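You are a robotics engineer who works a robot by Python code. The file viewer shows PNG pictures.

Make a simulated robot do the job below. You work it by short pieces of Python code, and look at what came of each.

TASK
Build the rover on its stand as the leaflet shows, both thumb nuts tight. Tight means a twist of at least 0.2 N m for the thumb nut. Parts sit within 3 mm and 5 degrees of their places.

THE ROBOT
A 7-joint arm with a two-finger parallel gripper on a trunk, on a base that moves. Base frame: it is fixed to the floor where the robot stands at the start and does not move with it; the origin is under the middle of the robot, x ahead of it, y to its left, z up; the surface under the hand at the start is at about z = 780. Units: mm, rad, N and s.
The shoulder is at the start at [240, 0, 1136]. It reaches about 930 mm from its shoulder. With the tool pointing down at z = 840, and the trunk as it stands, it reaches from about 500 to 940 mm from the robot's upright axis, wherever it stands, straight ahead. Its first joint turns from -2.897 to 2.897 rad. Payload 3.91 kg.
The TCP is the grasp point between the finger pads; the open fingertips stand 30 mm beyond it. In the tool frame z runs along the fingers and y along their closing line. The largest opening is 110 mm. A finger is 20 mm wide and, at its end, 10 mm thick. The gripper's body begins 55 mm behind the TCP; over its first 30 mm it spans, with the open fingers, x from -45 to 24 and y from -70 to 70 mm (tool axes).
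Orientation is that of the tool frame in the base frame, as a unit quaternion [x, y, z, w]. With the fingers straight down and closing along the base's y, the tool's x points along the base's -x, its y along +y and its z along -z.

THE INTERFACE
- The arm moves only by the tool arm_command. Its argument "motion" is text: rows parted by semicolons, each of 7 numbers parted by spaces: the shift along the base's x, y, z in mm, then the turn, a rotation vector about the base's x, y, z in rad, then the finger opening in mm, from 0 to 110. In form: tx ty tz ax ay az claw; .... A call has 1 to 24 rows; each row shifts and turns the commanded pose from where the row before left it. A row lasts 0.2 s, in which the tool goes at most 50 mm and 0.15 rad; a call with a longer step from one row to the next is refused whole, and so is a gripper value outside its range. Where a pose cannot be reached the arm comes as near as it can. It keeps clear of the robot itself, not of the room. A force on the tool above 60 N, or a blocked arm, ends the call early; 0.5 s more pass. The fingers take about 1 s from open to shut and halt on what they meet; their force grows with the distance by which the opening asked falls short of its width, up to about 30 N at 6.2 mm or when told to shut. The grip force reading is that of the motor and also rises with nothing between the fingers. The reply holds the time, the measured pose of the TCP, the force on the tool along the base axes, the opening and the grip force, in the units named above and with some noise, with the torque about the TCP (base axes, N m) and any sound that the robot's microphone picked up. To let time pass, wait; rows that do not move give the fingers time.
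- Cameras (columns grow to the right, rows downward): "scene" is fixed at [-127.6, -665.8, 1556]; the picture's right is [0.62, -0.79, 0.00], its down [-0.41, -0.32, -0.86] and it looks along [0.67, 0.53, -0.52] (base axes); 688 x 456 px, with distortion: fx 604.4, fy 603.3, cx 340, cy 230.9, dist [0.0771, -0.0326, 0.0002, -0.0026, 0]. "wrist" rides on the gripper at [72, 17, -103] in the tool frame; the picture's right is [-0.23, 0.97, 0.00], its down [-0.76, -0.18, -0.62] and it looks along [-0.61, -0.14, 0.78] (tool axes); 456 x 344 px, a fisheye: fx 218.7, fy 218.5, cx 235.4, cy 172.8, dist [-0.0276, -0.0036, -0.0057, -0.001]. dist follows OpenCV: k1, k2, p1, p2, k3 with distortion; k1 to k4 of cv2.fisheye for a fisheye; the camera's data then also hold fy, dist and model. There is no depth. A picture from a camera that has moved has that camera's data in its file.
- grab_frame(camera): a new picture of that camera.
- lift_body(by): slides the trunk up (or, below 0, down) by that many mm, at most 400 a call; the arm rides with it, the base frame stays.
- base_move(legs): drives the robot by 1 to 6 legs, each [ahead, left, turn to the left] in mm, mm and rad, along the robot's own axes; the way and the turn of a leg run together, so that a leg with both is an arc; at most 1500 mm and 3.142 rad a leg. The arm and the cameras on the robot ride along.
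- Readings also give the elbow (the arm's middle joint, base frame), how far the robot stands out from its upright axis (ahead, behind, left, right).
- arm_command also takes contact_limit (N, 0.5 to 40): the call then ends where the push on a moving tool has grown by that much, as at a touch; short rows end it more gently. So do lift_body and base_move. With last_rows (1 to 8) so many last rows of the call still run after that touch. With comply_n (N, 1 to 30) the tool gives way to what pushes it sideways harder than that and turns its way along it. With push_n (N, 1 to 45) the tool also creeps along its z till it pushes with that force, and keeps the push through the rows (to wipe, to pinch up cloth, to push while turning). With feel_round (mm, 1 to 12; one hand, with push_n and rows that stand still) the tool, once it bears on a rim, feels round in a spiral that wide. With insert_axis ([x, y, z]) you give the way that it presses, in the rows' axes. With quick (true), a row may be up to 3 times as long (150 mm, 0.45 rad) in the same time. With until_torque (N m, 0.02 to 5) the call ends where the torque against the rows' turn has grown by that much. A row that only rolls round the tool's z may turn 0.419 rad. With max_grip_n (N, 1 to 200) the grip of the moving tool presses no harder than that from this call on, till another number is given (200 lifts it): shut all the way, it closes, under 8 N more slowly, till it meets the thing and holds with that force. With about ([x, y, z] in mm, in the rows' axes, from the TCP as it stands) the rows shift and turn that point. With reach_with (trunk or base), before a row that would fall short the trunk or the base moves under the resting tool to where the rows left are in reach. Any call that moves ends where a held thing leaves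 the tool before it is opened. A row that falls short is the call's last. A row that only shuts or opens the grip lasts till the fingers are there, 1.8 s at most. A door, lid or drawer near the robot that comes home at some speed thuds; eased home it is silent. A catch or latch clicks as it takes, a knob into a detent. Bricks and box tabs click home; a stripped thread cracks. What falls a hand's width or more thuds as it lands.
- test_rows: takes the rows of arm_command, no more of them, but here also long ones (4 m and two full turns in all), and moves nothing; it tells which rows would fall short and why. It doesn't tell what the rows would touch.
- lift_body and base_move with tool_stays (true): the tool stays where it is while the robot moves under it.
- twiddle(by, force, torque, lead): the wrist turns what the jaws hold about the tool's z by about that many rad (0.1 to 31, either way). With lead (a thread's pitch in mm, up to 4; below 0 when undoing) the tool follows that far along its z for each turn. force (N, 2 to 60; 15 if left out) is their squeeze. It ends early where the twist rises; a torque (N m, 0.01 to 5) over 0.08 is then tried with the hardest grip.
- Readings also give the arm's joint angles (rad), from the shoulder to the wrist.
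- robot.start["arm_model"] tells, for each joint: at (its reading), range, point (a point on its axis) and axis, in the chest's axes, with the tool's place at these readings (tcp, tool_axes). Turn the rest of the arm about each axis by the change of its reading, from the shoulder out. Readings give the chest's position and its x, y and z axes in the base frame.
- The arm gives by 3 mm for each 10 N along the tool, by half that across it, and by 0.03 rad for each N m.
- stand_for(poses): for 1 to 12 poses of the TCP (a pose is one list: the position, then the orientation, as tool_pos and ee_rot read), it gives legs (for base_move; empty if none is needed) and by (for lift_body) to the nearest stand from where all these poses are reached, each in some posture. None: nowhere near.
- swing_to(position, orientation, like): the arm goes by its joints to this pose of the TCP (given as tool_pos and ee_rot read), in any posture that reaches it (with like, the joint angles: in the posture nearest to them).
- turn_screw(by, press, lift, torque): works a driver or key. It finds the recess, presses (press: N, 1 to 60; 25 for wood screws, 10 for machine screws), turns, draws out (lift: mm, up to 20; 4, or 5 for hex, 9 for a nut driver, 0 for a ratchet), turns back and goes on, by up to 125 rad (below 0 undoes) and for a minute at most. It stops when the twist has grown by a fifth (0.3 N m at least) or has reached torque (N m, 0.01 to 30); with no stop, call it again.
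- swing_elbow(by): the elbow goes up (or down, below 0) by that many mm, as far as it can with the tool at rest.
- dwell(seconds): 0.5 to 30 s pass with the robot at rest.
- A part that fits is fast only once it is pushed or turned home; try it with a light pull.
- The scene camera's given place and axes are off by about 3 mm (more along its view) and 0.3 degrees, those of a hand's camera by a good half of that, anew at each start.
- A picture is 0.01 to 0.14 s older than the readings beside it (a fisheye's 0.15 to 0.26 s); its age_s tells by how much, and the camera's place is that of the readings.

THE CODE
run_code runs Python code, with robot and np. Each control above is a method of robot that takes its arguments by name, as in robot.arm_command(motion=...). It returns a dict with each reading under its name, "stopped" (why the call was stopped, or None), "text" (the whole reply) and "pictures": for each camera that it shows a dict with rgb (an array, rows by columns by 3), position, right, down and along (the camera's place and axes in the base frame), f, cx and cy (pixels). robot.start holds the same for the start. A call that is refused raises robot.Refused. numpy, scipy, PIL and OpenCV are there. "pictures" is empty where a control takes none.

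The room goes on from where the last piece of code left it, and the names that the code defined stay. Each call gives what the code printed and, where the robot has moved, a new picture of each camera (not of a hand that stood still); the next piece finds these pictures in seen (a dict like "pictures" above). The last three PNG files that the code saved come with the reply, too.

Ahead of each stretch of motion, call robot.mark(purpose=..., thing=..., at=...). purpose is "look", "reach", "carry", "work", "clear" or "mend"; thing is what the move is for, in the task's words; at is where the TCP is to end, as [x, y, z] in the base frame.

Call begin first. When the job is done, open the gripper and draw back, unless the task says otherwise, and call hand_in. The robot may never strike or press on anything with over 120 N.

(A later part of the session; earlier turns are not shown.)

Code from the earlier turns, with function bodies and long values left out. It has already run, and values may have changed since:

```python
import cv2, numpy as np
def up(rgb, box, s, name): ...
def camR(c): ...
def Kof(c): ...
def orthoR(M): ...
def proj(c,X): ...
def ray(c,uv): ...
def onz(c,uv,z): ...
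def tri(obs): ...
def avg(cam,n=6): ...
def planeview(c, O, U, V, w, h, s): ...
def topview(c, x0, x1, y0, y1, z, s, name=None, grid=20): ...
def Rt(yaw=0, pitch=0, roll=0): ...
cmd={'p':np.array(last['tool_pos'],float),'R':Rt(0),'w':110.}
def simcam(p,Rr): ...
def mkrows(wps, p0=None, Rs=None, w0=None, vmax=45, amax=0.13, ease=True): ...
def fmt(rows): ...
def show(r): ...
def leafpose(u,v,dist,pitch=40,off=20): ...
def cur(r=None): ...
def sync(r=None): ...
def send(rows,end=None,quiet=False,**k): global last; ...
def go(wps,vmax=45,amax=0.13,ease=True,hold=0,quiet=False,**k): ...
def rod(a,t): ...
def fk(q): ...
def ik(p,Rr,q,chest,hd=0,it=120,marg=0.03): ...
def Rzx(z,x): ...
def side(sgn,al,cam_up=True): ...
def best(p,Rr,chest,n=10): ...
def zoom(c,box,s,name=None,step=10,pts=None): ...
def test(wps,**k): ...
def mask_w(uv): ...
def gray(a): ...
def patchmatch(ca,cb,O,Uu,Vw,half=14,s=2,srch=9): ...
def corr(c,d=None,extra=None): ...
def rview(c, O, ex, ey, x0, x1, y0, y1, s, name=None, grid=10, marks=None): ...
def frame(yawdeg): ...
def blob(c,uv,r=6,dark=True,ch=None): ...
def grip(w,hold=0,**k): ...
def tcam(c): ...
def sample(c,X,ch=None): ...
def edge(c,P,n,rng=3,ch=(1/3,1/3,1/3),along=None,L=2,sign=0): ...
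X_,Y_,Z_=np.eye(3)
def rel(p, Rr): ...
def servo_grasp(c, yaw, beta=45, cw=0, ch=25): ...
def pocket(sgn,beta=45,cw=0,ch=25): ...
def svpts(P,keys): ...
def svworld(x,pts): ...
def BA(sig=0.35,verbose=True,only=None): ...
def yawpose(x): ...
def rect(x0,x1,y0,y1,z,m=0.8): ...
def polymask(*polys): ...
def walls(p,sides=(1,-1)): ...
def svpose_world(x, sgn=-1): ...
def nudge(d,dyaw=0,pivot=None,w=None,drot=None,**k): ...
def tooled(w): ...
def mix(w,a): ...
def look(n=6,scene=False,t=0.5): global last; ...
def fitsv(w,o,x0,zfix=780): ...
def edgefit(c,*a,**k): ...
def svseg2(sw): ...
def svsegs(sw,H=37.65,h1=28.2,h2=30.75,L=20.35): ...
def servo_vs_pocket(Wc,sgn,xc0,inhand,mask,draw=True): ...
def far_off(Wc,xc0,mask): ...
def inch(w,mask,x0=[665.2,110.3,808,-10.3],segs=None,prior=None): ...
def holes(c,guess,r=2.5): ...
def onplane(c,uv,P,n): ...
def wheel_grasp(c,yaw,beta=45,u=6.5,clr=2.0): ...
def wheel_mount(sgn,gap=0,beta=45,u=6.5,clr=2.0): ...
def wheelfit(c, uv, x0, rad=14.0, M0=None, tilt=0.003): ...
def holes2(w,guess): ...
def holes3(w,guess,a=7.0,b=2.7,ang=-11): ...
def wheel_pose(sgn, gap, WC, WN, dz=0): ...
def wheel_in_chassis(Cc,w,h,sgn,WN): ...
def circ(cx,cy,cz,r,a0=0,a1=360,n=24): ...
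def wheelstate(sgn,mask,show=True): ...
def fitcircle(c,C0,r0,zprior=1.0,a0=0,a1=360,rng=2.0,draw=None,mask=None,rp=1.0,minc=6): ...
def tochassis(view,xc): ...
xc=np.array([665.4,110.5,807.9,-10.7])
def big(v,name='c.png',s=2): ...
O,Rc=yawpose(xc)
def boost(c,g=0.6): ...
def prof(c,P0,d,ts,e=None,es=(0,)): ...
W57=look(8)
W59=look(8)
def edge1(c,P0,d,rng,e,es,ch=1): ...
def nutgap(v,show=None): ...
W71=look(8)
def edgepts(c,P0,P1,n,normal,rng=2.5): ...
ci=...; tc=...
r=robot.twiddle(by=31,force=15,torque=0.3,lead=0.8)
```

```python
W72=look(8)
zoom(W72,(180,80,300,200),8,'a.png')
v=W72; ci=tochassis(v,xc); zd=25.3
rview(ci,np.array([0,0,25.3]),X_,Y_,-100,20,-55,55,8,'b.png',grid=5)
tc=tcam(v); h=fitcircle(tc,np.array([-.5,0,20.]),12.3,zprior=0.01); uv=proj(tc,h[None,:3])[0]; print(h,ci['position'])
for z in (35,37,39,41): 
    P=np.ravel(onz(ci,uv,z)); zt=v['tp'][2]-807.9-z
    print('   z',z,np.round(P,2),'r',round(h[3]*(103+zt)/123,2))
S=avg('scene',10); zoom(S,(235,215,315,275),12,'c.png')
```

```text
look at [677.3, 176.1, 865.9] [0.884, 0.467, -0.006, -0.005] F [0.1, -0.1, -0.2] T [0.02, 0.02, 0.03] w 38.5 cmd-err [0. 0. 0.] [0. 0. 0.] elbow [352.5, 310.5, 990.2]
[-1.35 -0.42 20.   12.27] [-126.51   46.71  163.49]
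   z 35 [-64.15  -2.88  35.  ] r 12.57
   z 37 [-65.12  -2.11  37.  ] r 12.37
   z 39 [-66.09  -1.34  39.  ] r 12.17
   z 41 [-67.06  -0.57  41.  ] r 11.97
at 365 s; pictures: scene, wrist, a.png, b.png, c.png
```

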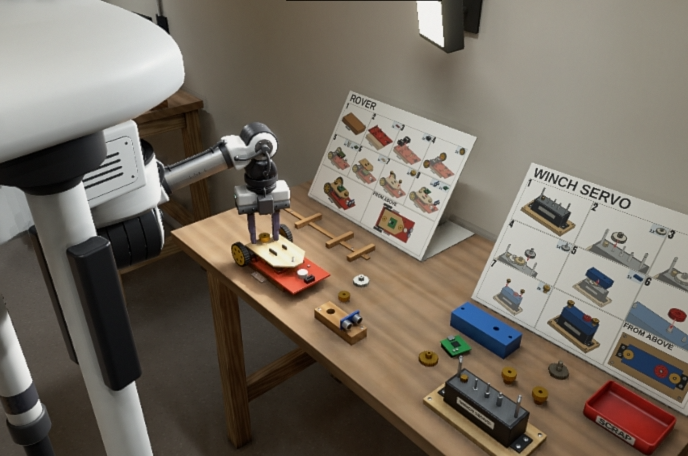

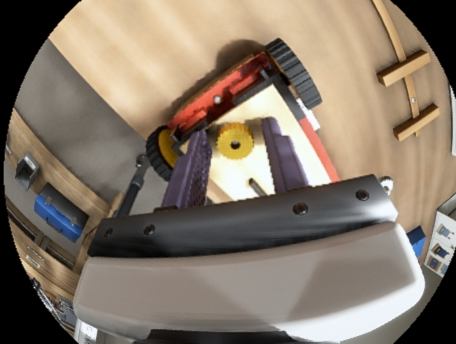

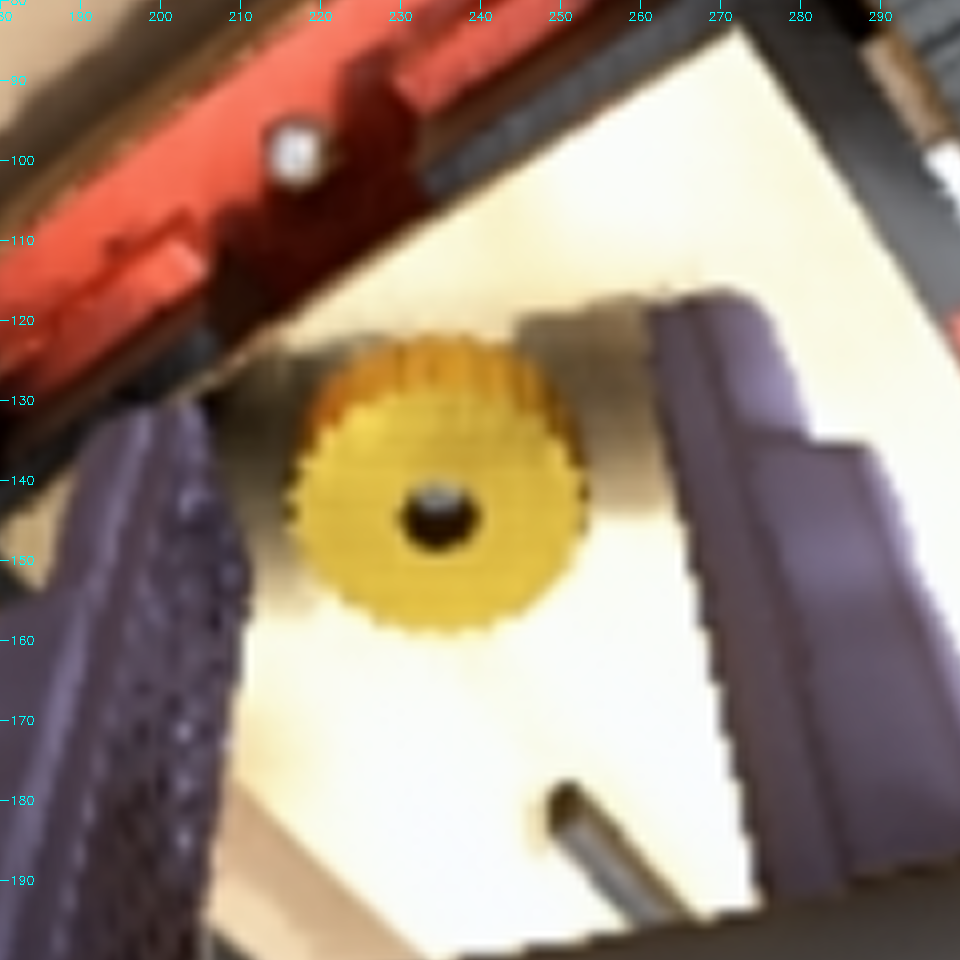

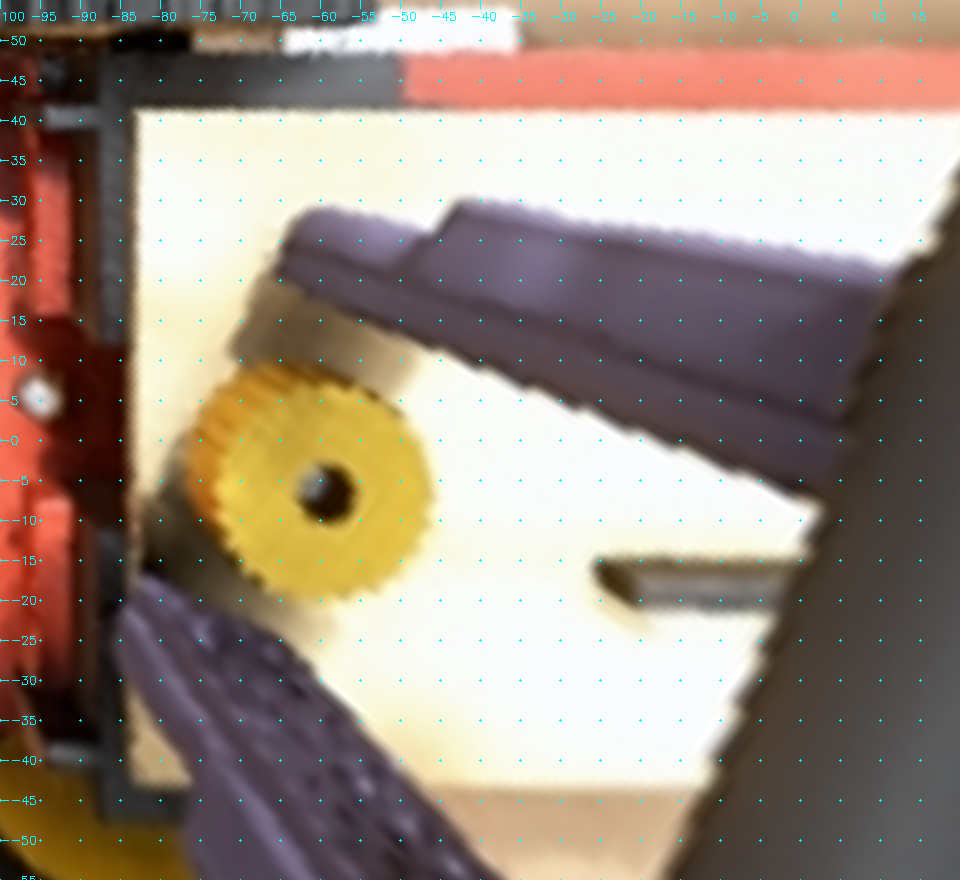

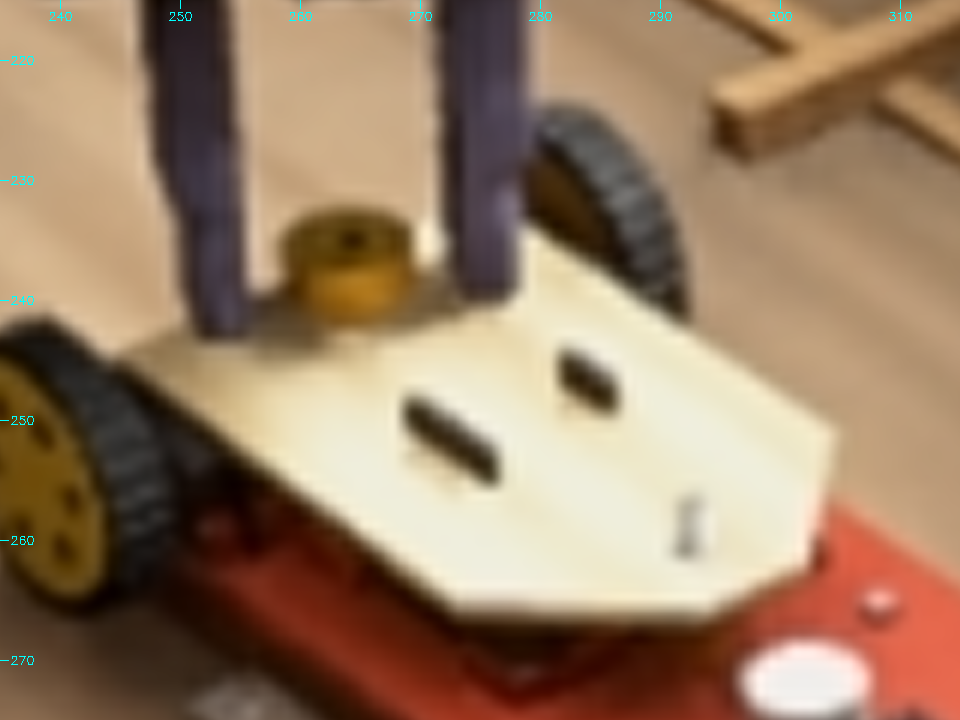

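```python
robot.mark(purpose="clear",thing="thumb nut",at=[677.3,176.1,895])
cmd['w']=38
go([(cmd['p']+np.array([0,0,28.]),cmd['R'],38)],vmax=20)
robot.mark(purpose="reach",thing="thumb nut",at=[670,-53,838])
go([(np.array([674,120,903.]),Rt(-112),38),(np.array([670,-30,895.]),Rt(-100.7),38),(np.array([670,-53,870.]),Rt(-100.7),38),(np.array([670,-53,836.]),Rt(-100.7),38)])
W73=look(8)
big(W73,'a.png',2)
zoom(W73,(180,70,290,170),8,'b.png')
S2=avg('scene',10); zoom(S2,(240,215,380,315),8,'c.png')
```

```text
t 366.0 pos [679.0, 175.7, 893.8] rot [0.884, 0.467, -0.006, -0.005] F [-1.0, -0.7, 0.7] T [0.02, 0.01, -0.02] w 38.5 g 0.0 | stopped: None
   > joints allow a turn about the tool's z of: [1.396, -4.712]
t 368.2 pos [670.2, -54.4, 834.6] rot [0.769, 0.639, 0.001, 0.001] F [0.2, -0.4, 0.4] T [0.02, 0.02, 0.0] w 38.5 g 0.0 | stopped: None
   > joints allow a turn about the tool's z of: [2.269, -3.84]
look at [670.0, -54.2, 834.5] [0.769, 0.639, 0.001, 0.001] F [-0.1, -0.5, 0.6] T [0.01, -0.03, -0.01] w 38.5 cmd-err [ 0.  -1.2 -1.5] [-0.02 -0.16  0.15] elbow [474.2, 252.6, 1021.9]
at 369 s; pictures: scene, wrist, a.png, b.png, c.png
```

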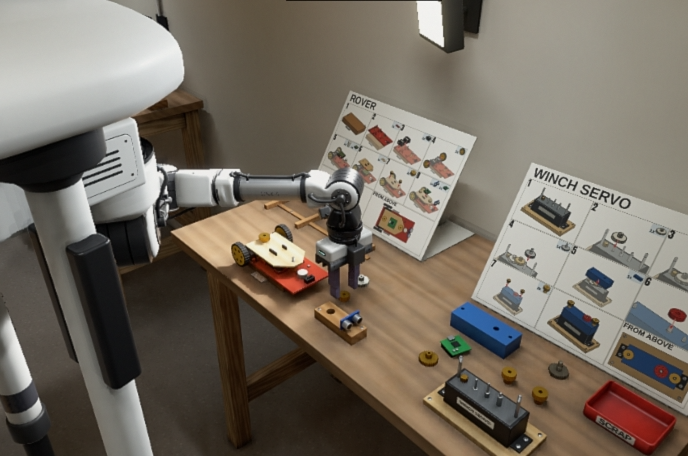

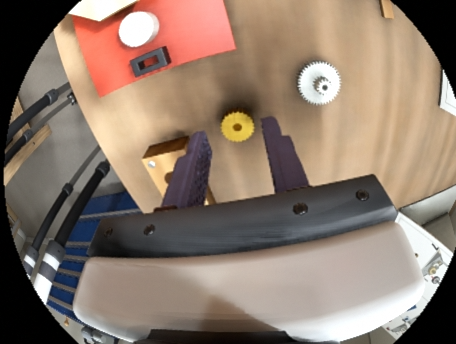

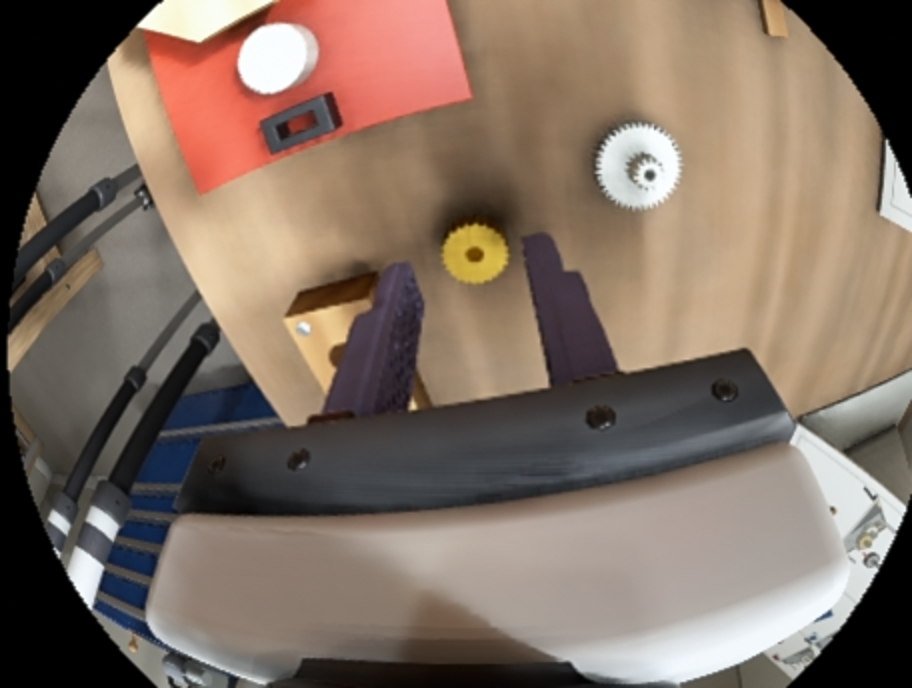

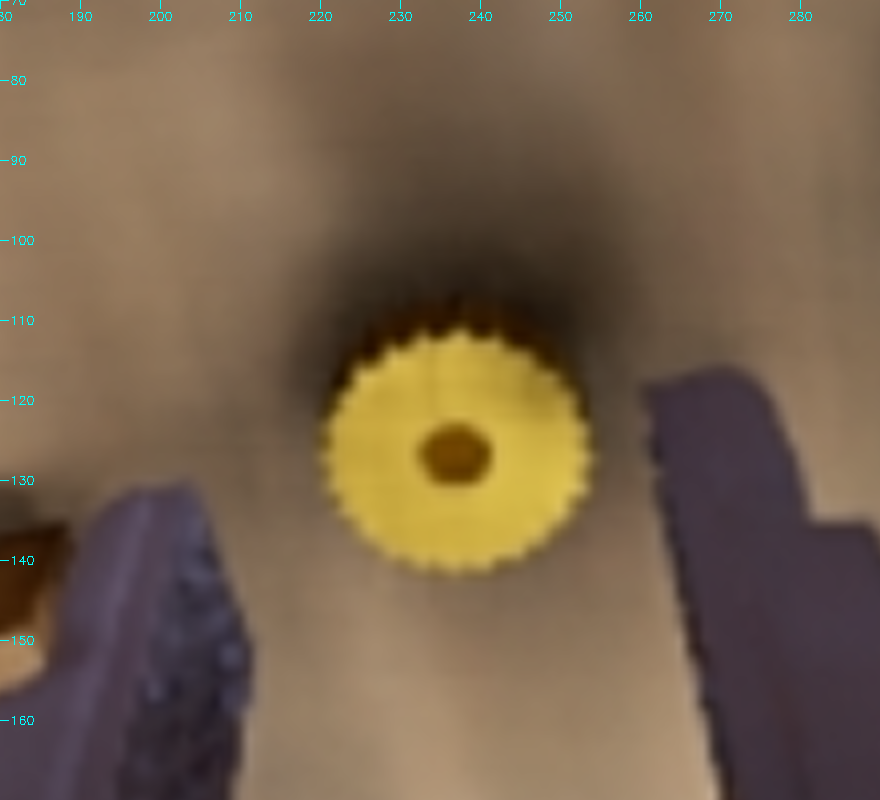

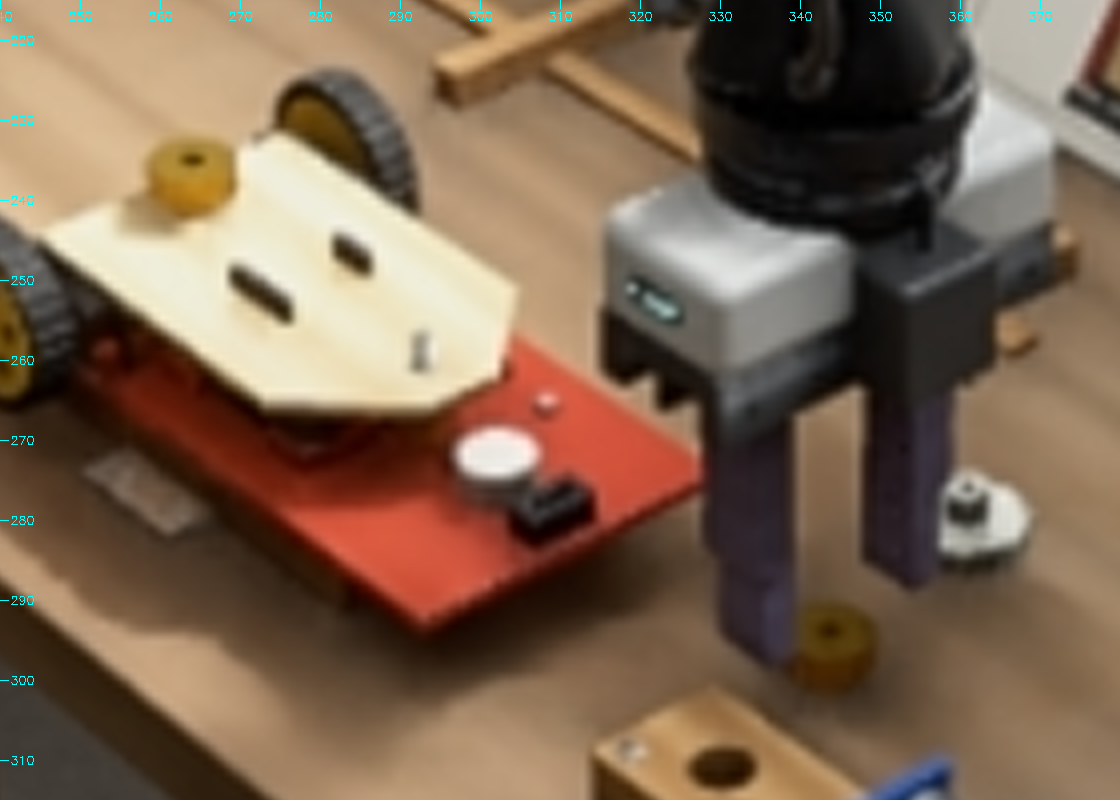

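```python
tc=tcam(W73)
for z in (39,40,41,42,43):
    print(fitcircle(tc,np.array([0-(z-41)*.5,1.5,z*1.]),3.2,zprior=0.01),fitcircle(tc,np.array([0-(z-41)*.5,1.5,z*1.]),12.3,zprior=0.01))
print(tri([(corr(W73),(236.8,126.8)),(corr(W71),(429.0,81.5))]))
zoom(W71,(405,60,455,110),14,'a.png',step=5)
```

```text
[ 1.94  1.92 39.    3.26] [ 1.86  2.   39.   12.09]
[ 1.45  1.82 40.    3.28] [ 1.37  1.89 40.   12.17]
[ 0.96  1.71 41.    3.3 ] [ 0.88  1.79 41.   12.26]
[ 0.47  1.6  42.    3.32] [ 0.39  1.68 42.   12.34]
[-0.02  1.49 43.    3.35] [-0.1   1.57 43.   12.42]
(array([671.92, -56.09, 788.5 ]), [1.07, 1.07])
at 369 s; pictures: a.png
```

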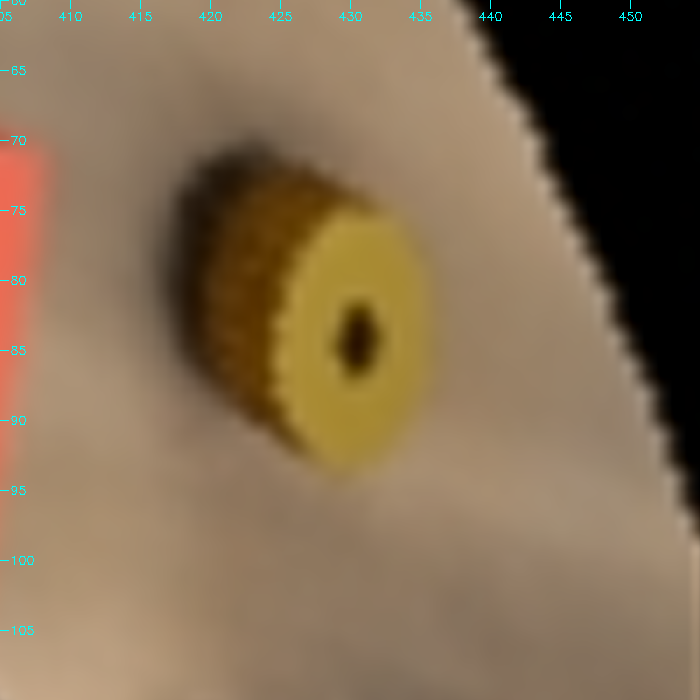

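```python
print(tri([(corr(W73),(236.8,126.8)),(corr(W71),(430.5,84.3))]))
robot.mark(purpose="reach",thing="thumb nut",at=[672,-53.5,814])
nudge(Rc@np.array([-1.1,2.0,-20.5]),w=34,vmax=12,contact_limit=6)
W74=look(8)
tc=tcam(W74)
for z in (18,19,20,21,22):
    print(fitcircle(tc,np.array([0-(z-20)*.5,0,z*1.]),3.2,zprior=0.01),fitcircle(tc,np.array([0-(z-20)*.5,0,z*1.]),12.3,zprior=0.01))
zoom(W74,(180,90,290,190),8,'b.png')
```

```text
(array([672.02, -52.92, 794.6 ]), [0.08, 0.08])
t 369.9 pos [673.0, -53.1, 815.0] rot [0.769, 0.639, 0.0, 0.001] F [0.0, 0.4, 0.2] T [0.01, -0.01, 0.01] w 34.6 g 0.1 | stopped: None
   > joints allow a turn about the tool's z of: [2.269, -3.84]
look at [673.1, -52.9, 814.9] [0.769, 0.639, 0.0, 0.001] F [0.1, 0.7, 0.0] T [-0.02, 0.03, -0.01] w 34.6 cmd-err [ 0.93 -0.61 -0.6 ] [-0.09 -0.07  0.15] elbow [470.7, 247.6, 1014.0]
[ 2.05  0.13 18.    3.16] [ 2.07  0.3  18.   11.9 ]
[ 1.48 -0.01 19.    3.18] [ 1.5   0.16 19.   11.99]
[ 0.91 -0.15 20.    3.21] [ 0.92  0.02 20.   12.09]
[ 0.33 -0.29 21.    3.23] [ 0.35 -0.12 21.   12.18]
[-0.24 -0.43 22.    3.26] [-0.22 -0.26 22.   12.28]
at 370 s; pictures: scene, wrist, b.png
```

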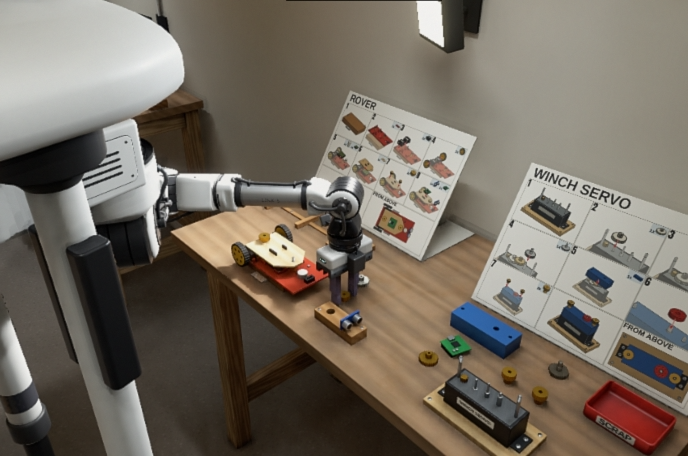

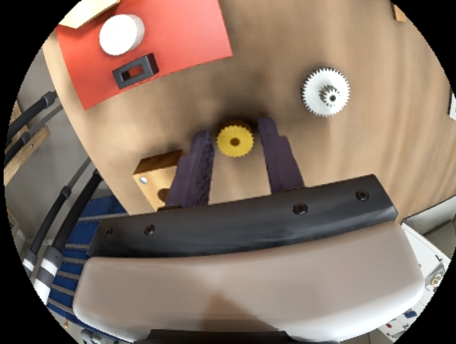

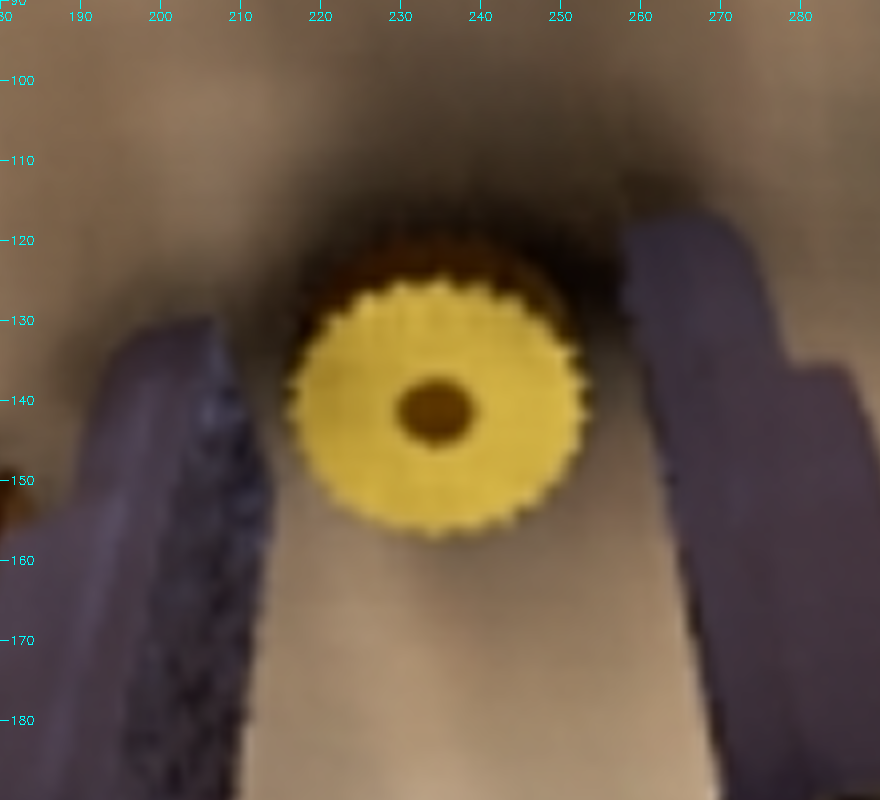

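```python
grip(11)
robot.mark(purpose="carry",thing="thumb nut",at=[658,72.3,873])
go([(cmd['p']+np.array([0,0,45.]),Rt(-100.7),11),(np.array([668,-20,893.]),Rt(-100.7),11),(np.array([659,60,895.]),Rt(-100.7),11),(np.array([657.6,72.3,884.]),Rt(-100.7),11)])
W75=look(8)
tc=tcam(W75)
for z in (19,20,21,22):
    print(fitcircle(tc,np.array([0-(z-20)*.5,0,z*1.]),3.2,zprior=0.01),fitcircle(tc,np.array([0-(z-20)*.5,0,z*1.]),12.3,zprior=0.01))
zt=W75['tp'][2]-833.2
rview(tc,np.array([0,0,zt]),-X_,Y_,-110,40,-50,50,7,'c.png',grid=5)
```

```text
t 371.2 pos [673.1, -52.9, 814.8] rot [0.769, 0.639, 0.0, 0.001] F [-0.1, -0.3, -0.7] T [-0.01, 0.0, 0.0] w 24.0 g 30.1 | stopped: None
   > mean force: [0.01, -0.28, -0.4]
   > joints allow a turn about the tool's z of: [2.269, -3.84]
t 372.8 pos [658.4, 69.7, 882.7] rot [0.77, 0.638, 0.0, 0.0] F [-0.4, 1.2, 0.1] T [-0.01, 0.0, -0.04] w 24.0 g 30.6 | stopped: None
   > joints allow a turn about the tool's z of: [2.094, -4.014]
look at [658.3, 69.3, 883.0] [0.769, 0.639, -0.001, 0.0] F [1.2, -0.3, -0.4] T [-0.03, 0.02, -0.03] w 24.0 cmd-err [ 0.7 -3.  -1. ] [-0.07  0.09  0.15] elbow [392.8, 315.3, 1051.2]
[ 1.43  0.14 19.    3.24] [ 1.21  0.14 19.   11.82]
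[ 0.86 -0.   20.    3.27] [ 0.65  0.   20.   11.92]
[ 0.29 -0.14 21.    3.29] [ 0.07 -0.14 21.   12.01]
[-0.28 -0.28 22.    3.32] [-0.49 -0.28 22.   12.11]
at 373 s; pictures: scene, wrist, c.png
```

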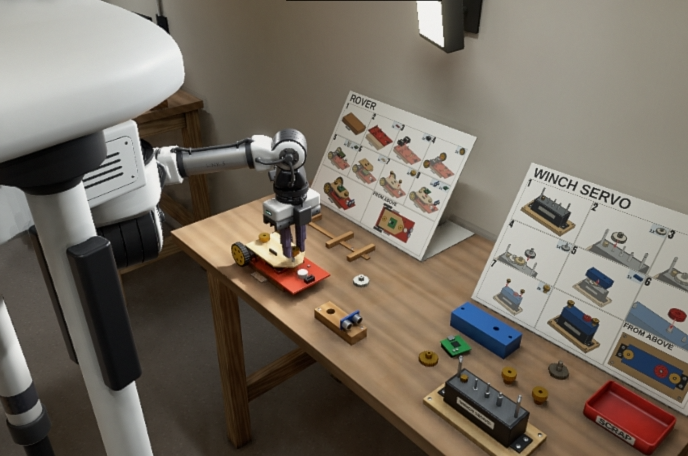

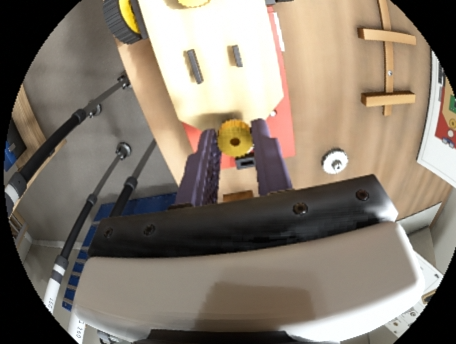

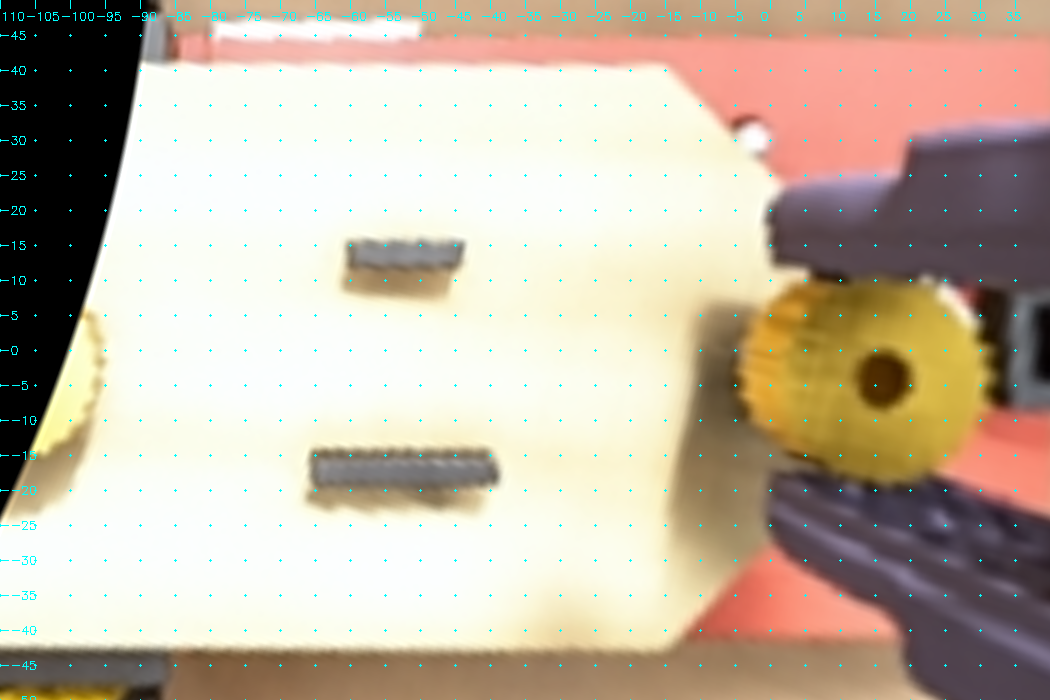

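```python
nudge(Rc@np.array([-0.9,-1.1,-3.0]),vmax=4)
W76=look(8)
def frontfit(v):
    tc=tcam(v); zt=v['tp'][2]-833.2
    a=edge1(tc,np.array([25,42,zt]),Y_,3,X_,np.arange(-8,8.)); b=edge1(tc,np.array([25,-42,zt]),Y_,3,X_,np.arange(-8,8.))
    s=2**-.5
    # chamfers: line through (12.7,+-42.1) running forward and inward at 45 deg (tool x is backward)
    c1=edge1(tc,np.array([12.7-7,42.1-7,zt]),np.array([-s,s,0]),3,np.array([-s,-s,0]),np.arange(-5,5.))
    c2=edge1(tc,np.array([12.7-5,-42.1+5,zt]),np.array([-s,-s,0]),3,np.array([-s,s,0]),np.arange(-4,4.))
    print('lat',round((a+b)/2,2),'width',round(84+a-b,2),'fwd',round((c1+c2)*s,2),'lat2',round((c1-c2)*s,2))
    return tc,zt
frontfit(W75); tc,zt=frontfit(W76)
rview(tc,np.array([0,0,zt]),-X_,Y_,-110,40,-50,50,7,'c.png',grid=5)
# same measure on the deck when it was in the hand (front hole at fwd 49.5, lateral -0.38)
t9=tcam(W59); s=2**-.5
print(edge1(t9,np.array([12.7-7-49.5,42.1-7-.38,21.6]),np.array([-s,s,0]),3,np.array([-s,-s,0]),np.arange(-5,5.)))
t7=tochassis(W57,[825.39,-5.3,797,-10.85])
print(edge1(t7,np.array([-5.7,35.1,0]),np.array([s,s,0]),3,np.array([s,-s,0]),np.arange(-5,5.)),edge1(t7,np.array([-7.7,-37.1,0]),np.array([s,-s,0]),3,np.array([s,s,0]),np.arange(-4,4.)),edge1(t7,np.array([-25,42,0]),Y_,3,X_,np.arange(-8,8.)),edge1(t7,np.array([-25,-42,0]),Y_,3,X_,np.arange(-8,8.)))
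```

```text
t 374.0 pos [658.7, 72.0, 882.0] rot [0.769, 0.639, -0.001, 0.0] F [0.0, 0.3, -0.8] T [0.01, -0.04, 0.01] w 24.0 g 30.1 | stopped: None
   > joints allow a turn about the tool's z of: [2.094, -4.014]
look at [658.7, 72.1, 881.8] [0.769, 0.639, -0.001, 0.0] F [0.9, -0.2, -1.3] T [0.0, 0.0, -0.01] w 24.0 cmd-err [ 2.01 -1.29  0.8 ] [-0.07  0.09  0.15] elbow [390.1, 314.5, 1051.6]
lat -1.01 width 83.48 fwd -2.64 lat2 -1.0
lat 0.18 width 84.67 fwd -0.22 lat2 0.08
-1.0787743786843917
-1.1873730896735626 -0.9035969280100749 -0.026048376261357094 0.09158820759039885
at 375 s; pictures: scene, wrist, c.png
```

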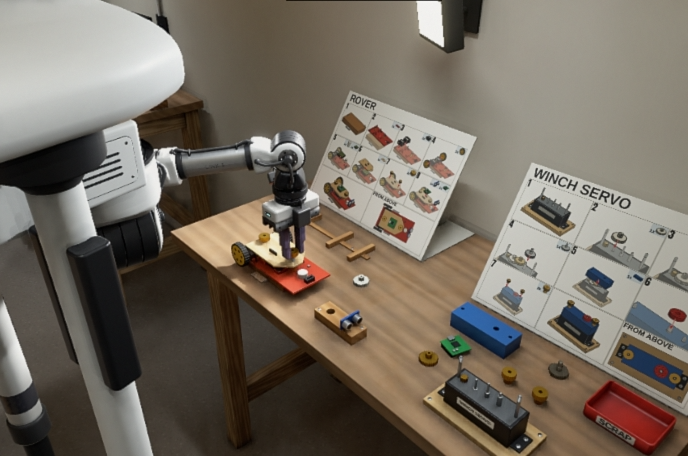

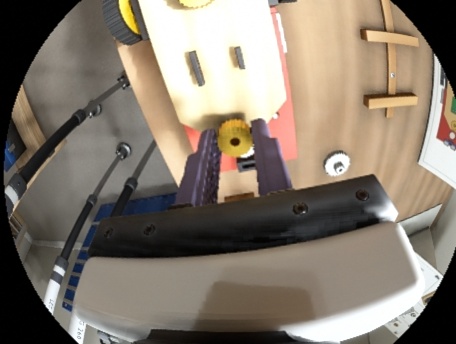

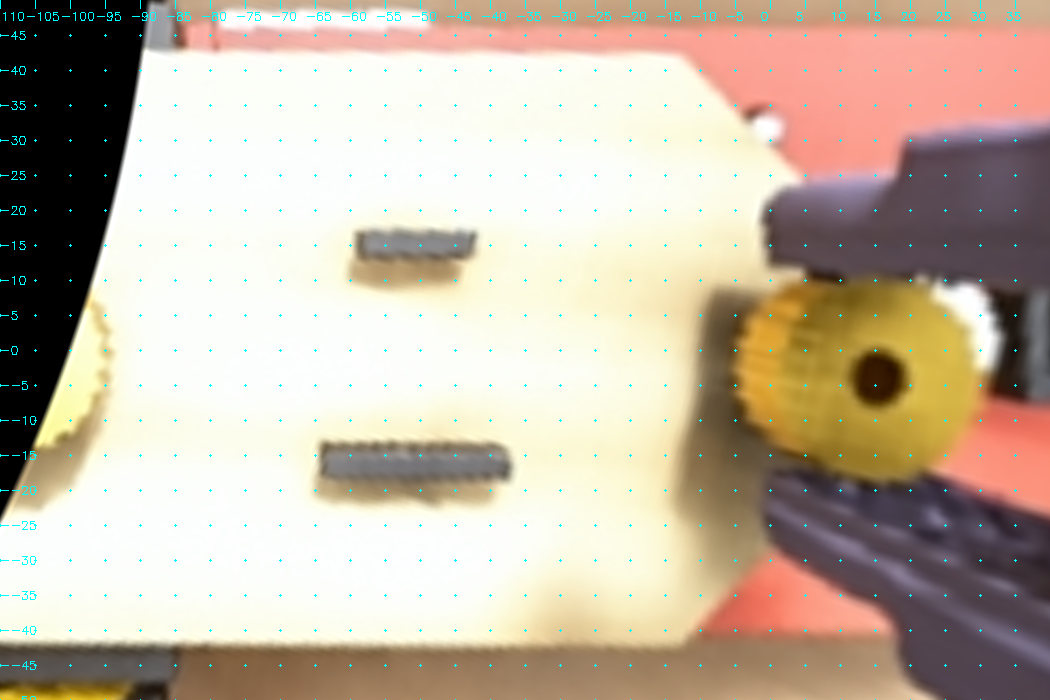

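```python
d=Rc@np.array([0.6,0.25,0])
go([(cmd['p']+d+np.array([0,0,-1.0]),cmd['R'],11),(cmd['p']+d+np.array([0,0,-14]),cmd['R'],11)],vmax=1.2,ease=False,contact_limit=4)
W77=look(8)
tc,zt=frontfit(W77); print(zt)
print(fitcircle(tc,np.array([0,0,21.]),3.2,zprior=0.01))
rview(tc,np.array([0,0,zt]),-X_,Y_,-110,40,-50,50,7,'c.png',grid=5)
```

```text
t 377.0 pos [657.3, 71.9, 873.9] rot [0.769, 0.639, 0.0, 0.0] F [0.2, -0.3, -0.6] T [0.0, 0.02, 0.0] w 24.0 g 30.4 | stopped: stopped in row 10: the force on the tool changed by as much as was asked; the commanded pose now lies on the row's line, as far along as the tool got
   > joints allow a turn about the tool's z of: [2.094, -4.014]
   > stopped in row 10: the force on the tool changed by as much as was asked; the commanded pose now lies on the row's line, as far along as the tool got
look at [657.3, 71.9, 873.9] [0.769, 0.639, -0.001, 0.0] F [0.2, -1.2, 0.7] T [0.02, 0.01, 0.01] w 24.0 cmd-err [0. 0. 0.] [-0.07  0.09  0.  ] elbow [392.7, 316.4, 1046.6]
lat -0.41 width 84.41 fwd -0.47 lat2 -0.5
40.69999999999993
[ 0.33 -0.15 21.    3.24]
at 378 s; pictures: scene, wrist, c.png
```

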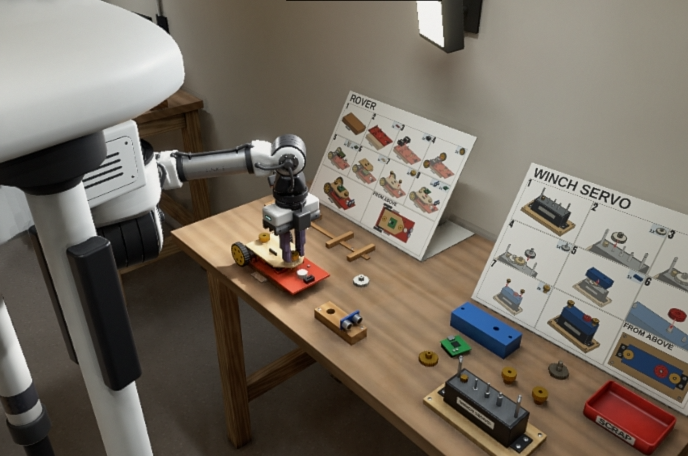

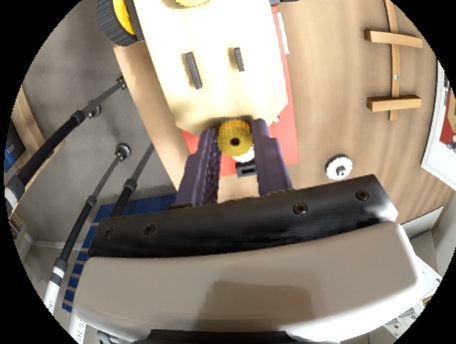

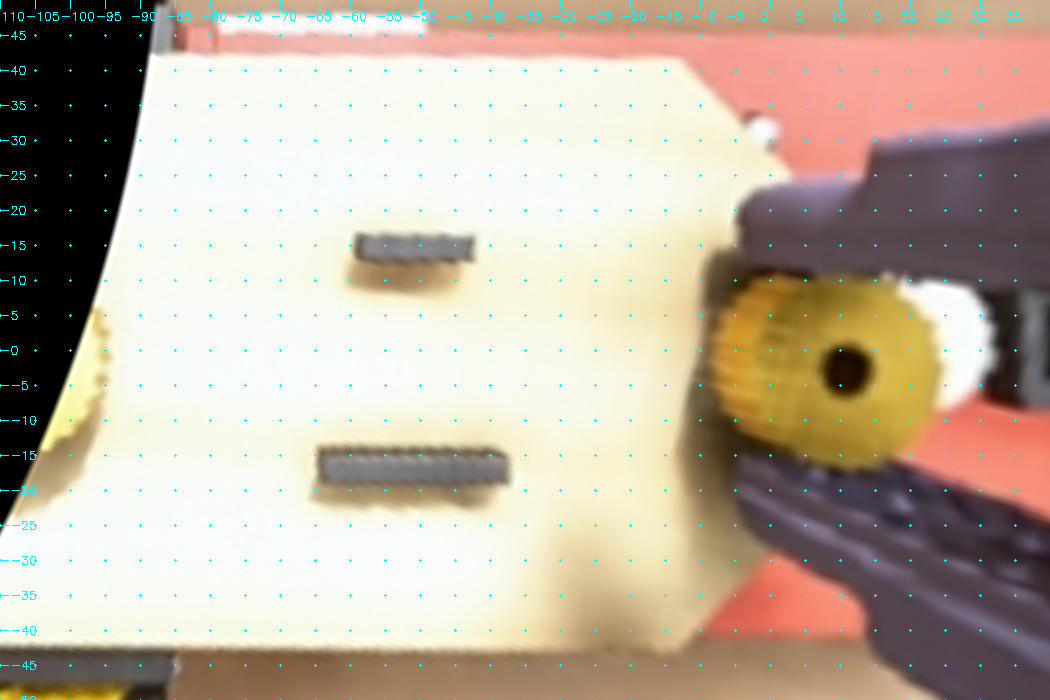

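```python
robot.mark(purpose="work",thing="thumb nut",at=[657.3,71.9,869])
tot=0
for i in range(2):
    r=robot.twiddle(by=31,force=15,torque=0.3,lead=0.85)
    tot+=r['fingers rolled']
    print(r['tool_pos'],r['ee_rot'],r['fingers rolled'],r['strokes'],r['stopped'],r['elbow'],r['contact_force'])
    if r['stopped']: break
last=r; sync(r); cmd['w']=r['width']
```

```text
[657.4, 71.6, 870.0] [0.983, -0.183, -0.003, -0.003] 20.595 8 None [392.7, 310.3, 1018.3] [-0.4, 0.1, -0.1]
[657.2, 71.4, 869.8] [0.926, 0.379, -0.002, 0.0] 7.837 5 it turns too hard, or the strokes slip, at about 0.23 N m [385.3, 298.3, 993.9] [-1.0, 0.3, 0.2]
at 490 s; pictures: scene, wrist
```

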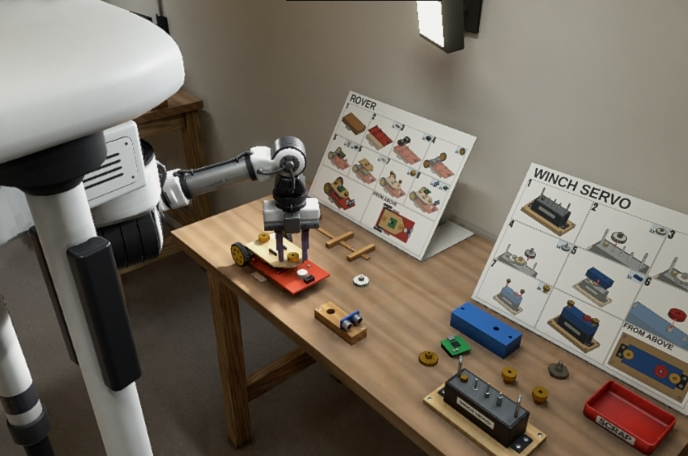

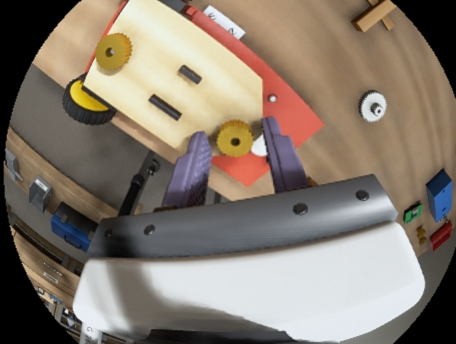

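```python
Ts=[]
for i in range(6):
    r=robot.dwell(seconds=0.5); Ts.append(r['ft_torque'])
print(np.mean(Ts,0),np.std(Ts,0)); T0=np.mean(Ts,0)
W78=look(8)
v=W78; ci=tochassis(v,xc); zd=25.3
rview(ci,np.array([0,0,25.3]),X_,Y_,-95,70,-55,55,6,'b.png',grid=5)
tc=tcam(v); h=fitcircle(tc,np.array([0,0,21.]),12.3,zprior=0.01); uv=proj(tc,h[None,:3])[0]; print(h,ci['position'])
for z in (35,37,39,41): 
    P=np.ravel(onz(ci,uv,z)); zt=v['tp'][2]-807.9-z
    print('   z',z,np.round(P,2),'r',round(h[3]*(103+zt)/124,2))
zoom(W78,(180,90,300,200),8,'a.png')
```

```text
[0.   0.   0.01] [0.01 0.02 0.02]
look at [657.3, 71.5, 869.8] [0.926, 0.379, -0.001, 0.0] F [0.2, 0.0, 0.8] T [-0.03, -0.01, 0.01] w 38.4 cmd-err [0.1 0.1 0. ] [ 0.04 -0.11  0.  ] elbow [385.3, 298.3, 993.9]
[ 0.34 -0.03 21.   12.14] [-10.2   55.74 167.94]
   z 35 [41.86 -3.2  35.  ] r 12.72
   z 37 [41.07 -2.31 37.  ] r 12.53
   z 39 [40.29 -1.43 39.  ] r 12.33
   z 41 [39.51 -0.54 41.  ] r 12.14
at 494 s; pictures: scene, wrist, b.png, a.png
```

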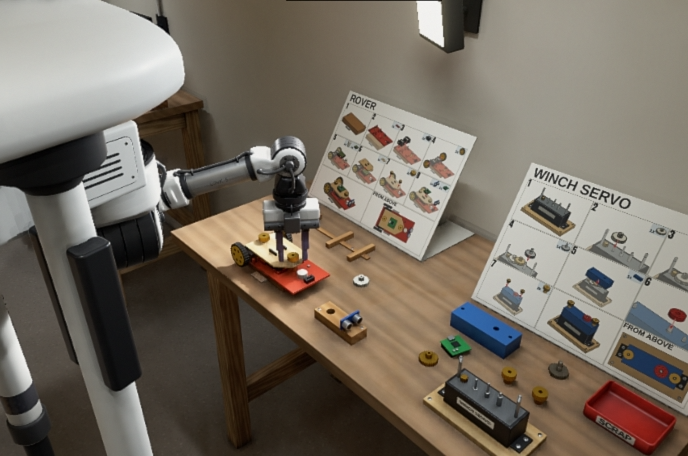

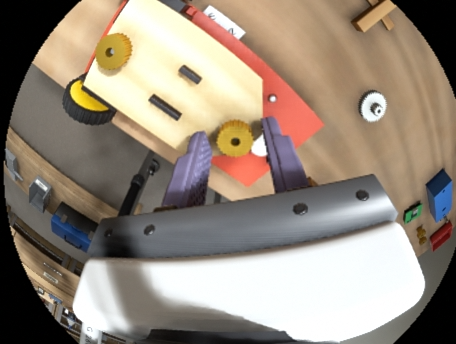

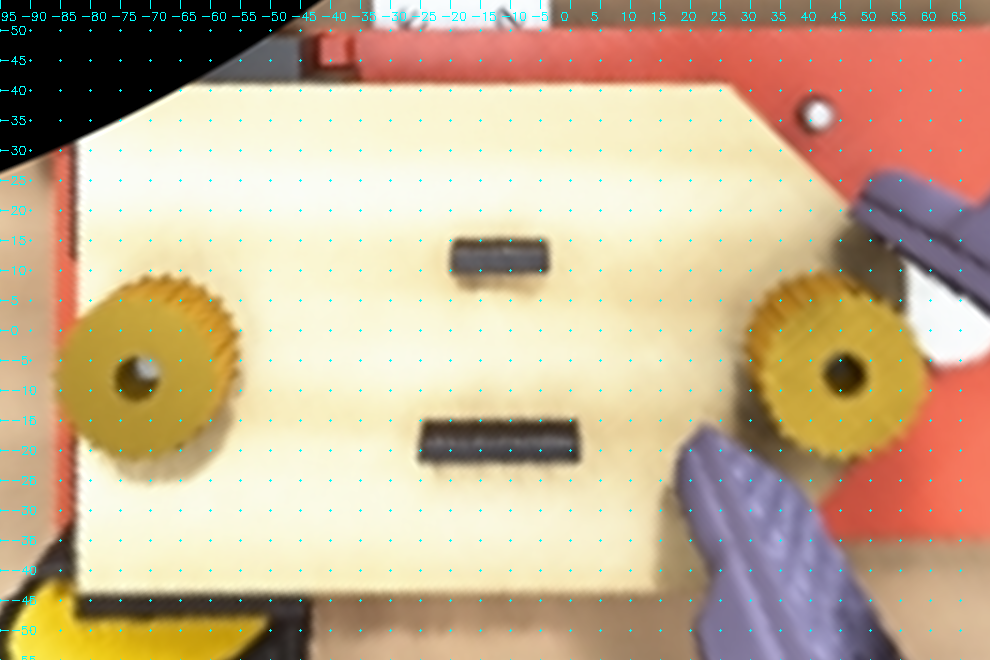

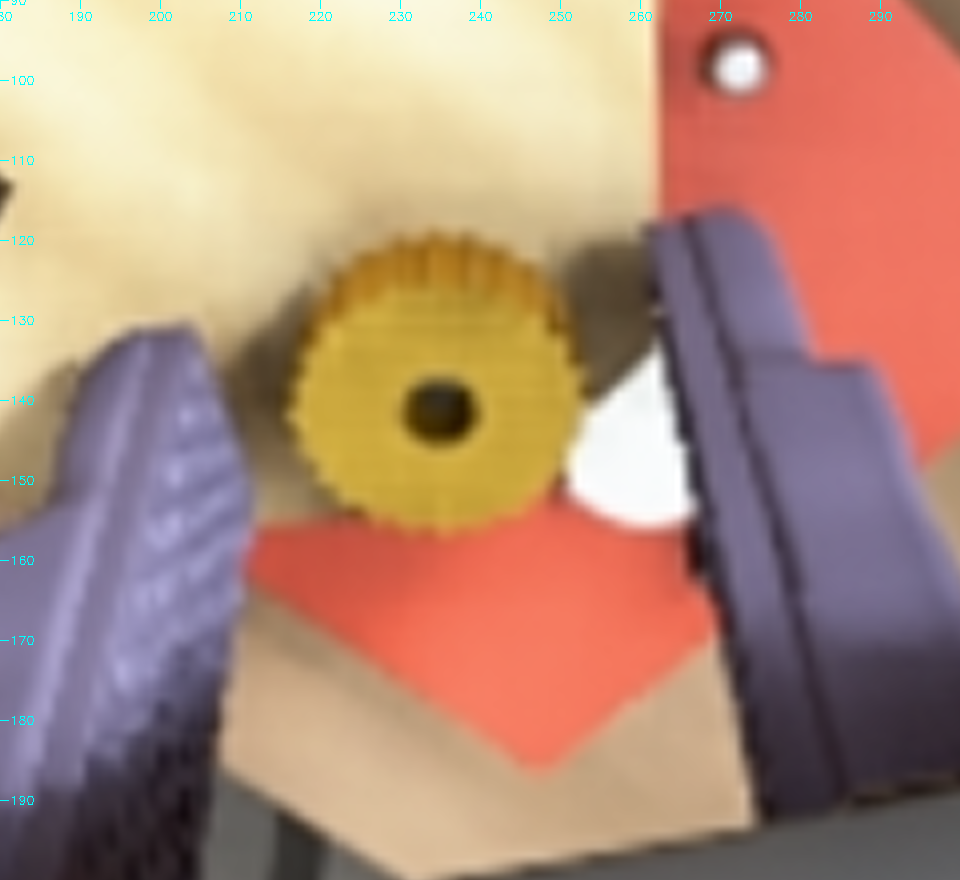

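```python
robot.mark(purpose="work",thing="thumb nut",at=[657.3,71.5,868])
r=robot.arm_command(motion="0 0 -2 0 0 0 30; 0 0 0 0 0 0 0; 0 0 0 0 0 0 0",max_grip_n=200)
print(r['tool_pos'],r['width'],r['grip_force'],r['contact_force'],r['ft_torque'],r['stopped'])
r=robot.arm_command(motion=";".join(["0 0 0 0 0 -0.03 0"]*8),until_torque=0.36)
print(r['text'])
Ts=[];Fs=[]
for i in range(6):
    r=robot.dwell(seconds=0.5); Ts.append(r['ft_torque']); Fs.append(r['mean force'])
print(np.round(np.mean(Ts,0),3),np.round(np.std(Ts,0),3),np.mean(Fs,0), r['grip_force'],r['width'])
last=r; sync(r); cmd['w']=0
```

```text
[657.2, 71.9, 866.8] 23.3 30.8 [-0.2, -1.5, -0.6] [-0.01, -0.03, -0.01] None
time: 497.9
tool_pos: [656.8, 72.4, 866.7]
ee_rot: [0.963, 0.27, -0.002, -0.001]
contact_force: [0.1, -0.4, 1.0]
ft_torque: [0.02, 0.02, 0.25]
width: 23.4
grip_force: 29.9
joint angles: [-1.225, 1.269, 1.56, 2.072, -1.312, -1.724, 1.772]
elbow: [390.0, 310.7, 1027.7]
joints allow a turn about the tool's z of: [1.222, -4.887]
trunk travel left (down, up): [-650.0, 33.0]
robot x, y, heading: [-1.7, -1.3, 0.004]
stands out: [754.0, 340.0, 388.0, 340.0]
chest position: [139.6, -0.5, 1132.6]
chest axes: [[1.0, 0.0, 0.0], [0.0, 1.0, 0.0], [0.0, 0.0, 1.0]]
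[0.01 0.01 0.1 ] [0.03 0.01 0.03] [0.06 0.07 0.02] 30.1 23.4
at 501 s; pictures: scene, wrist
```

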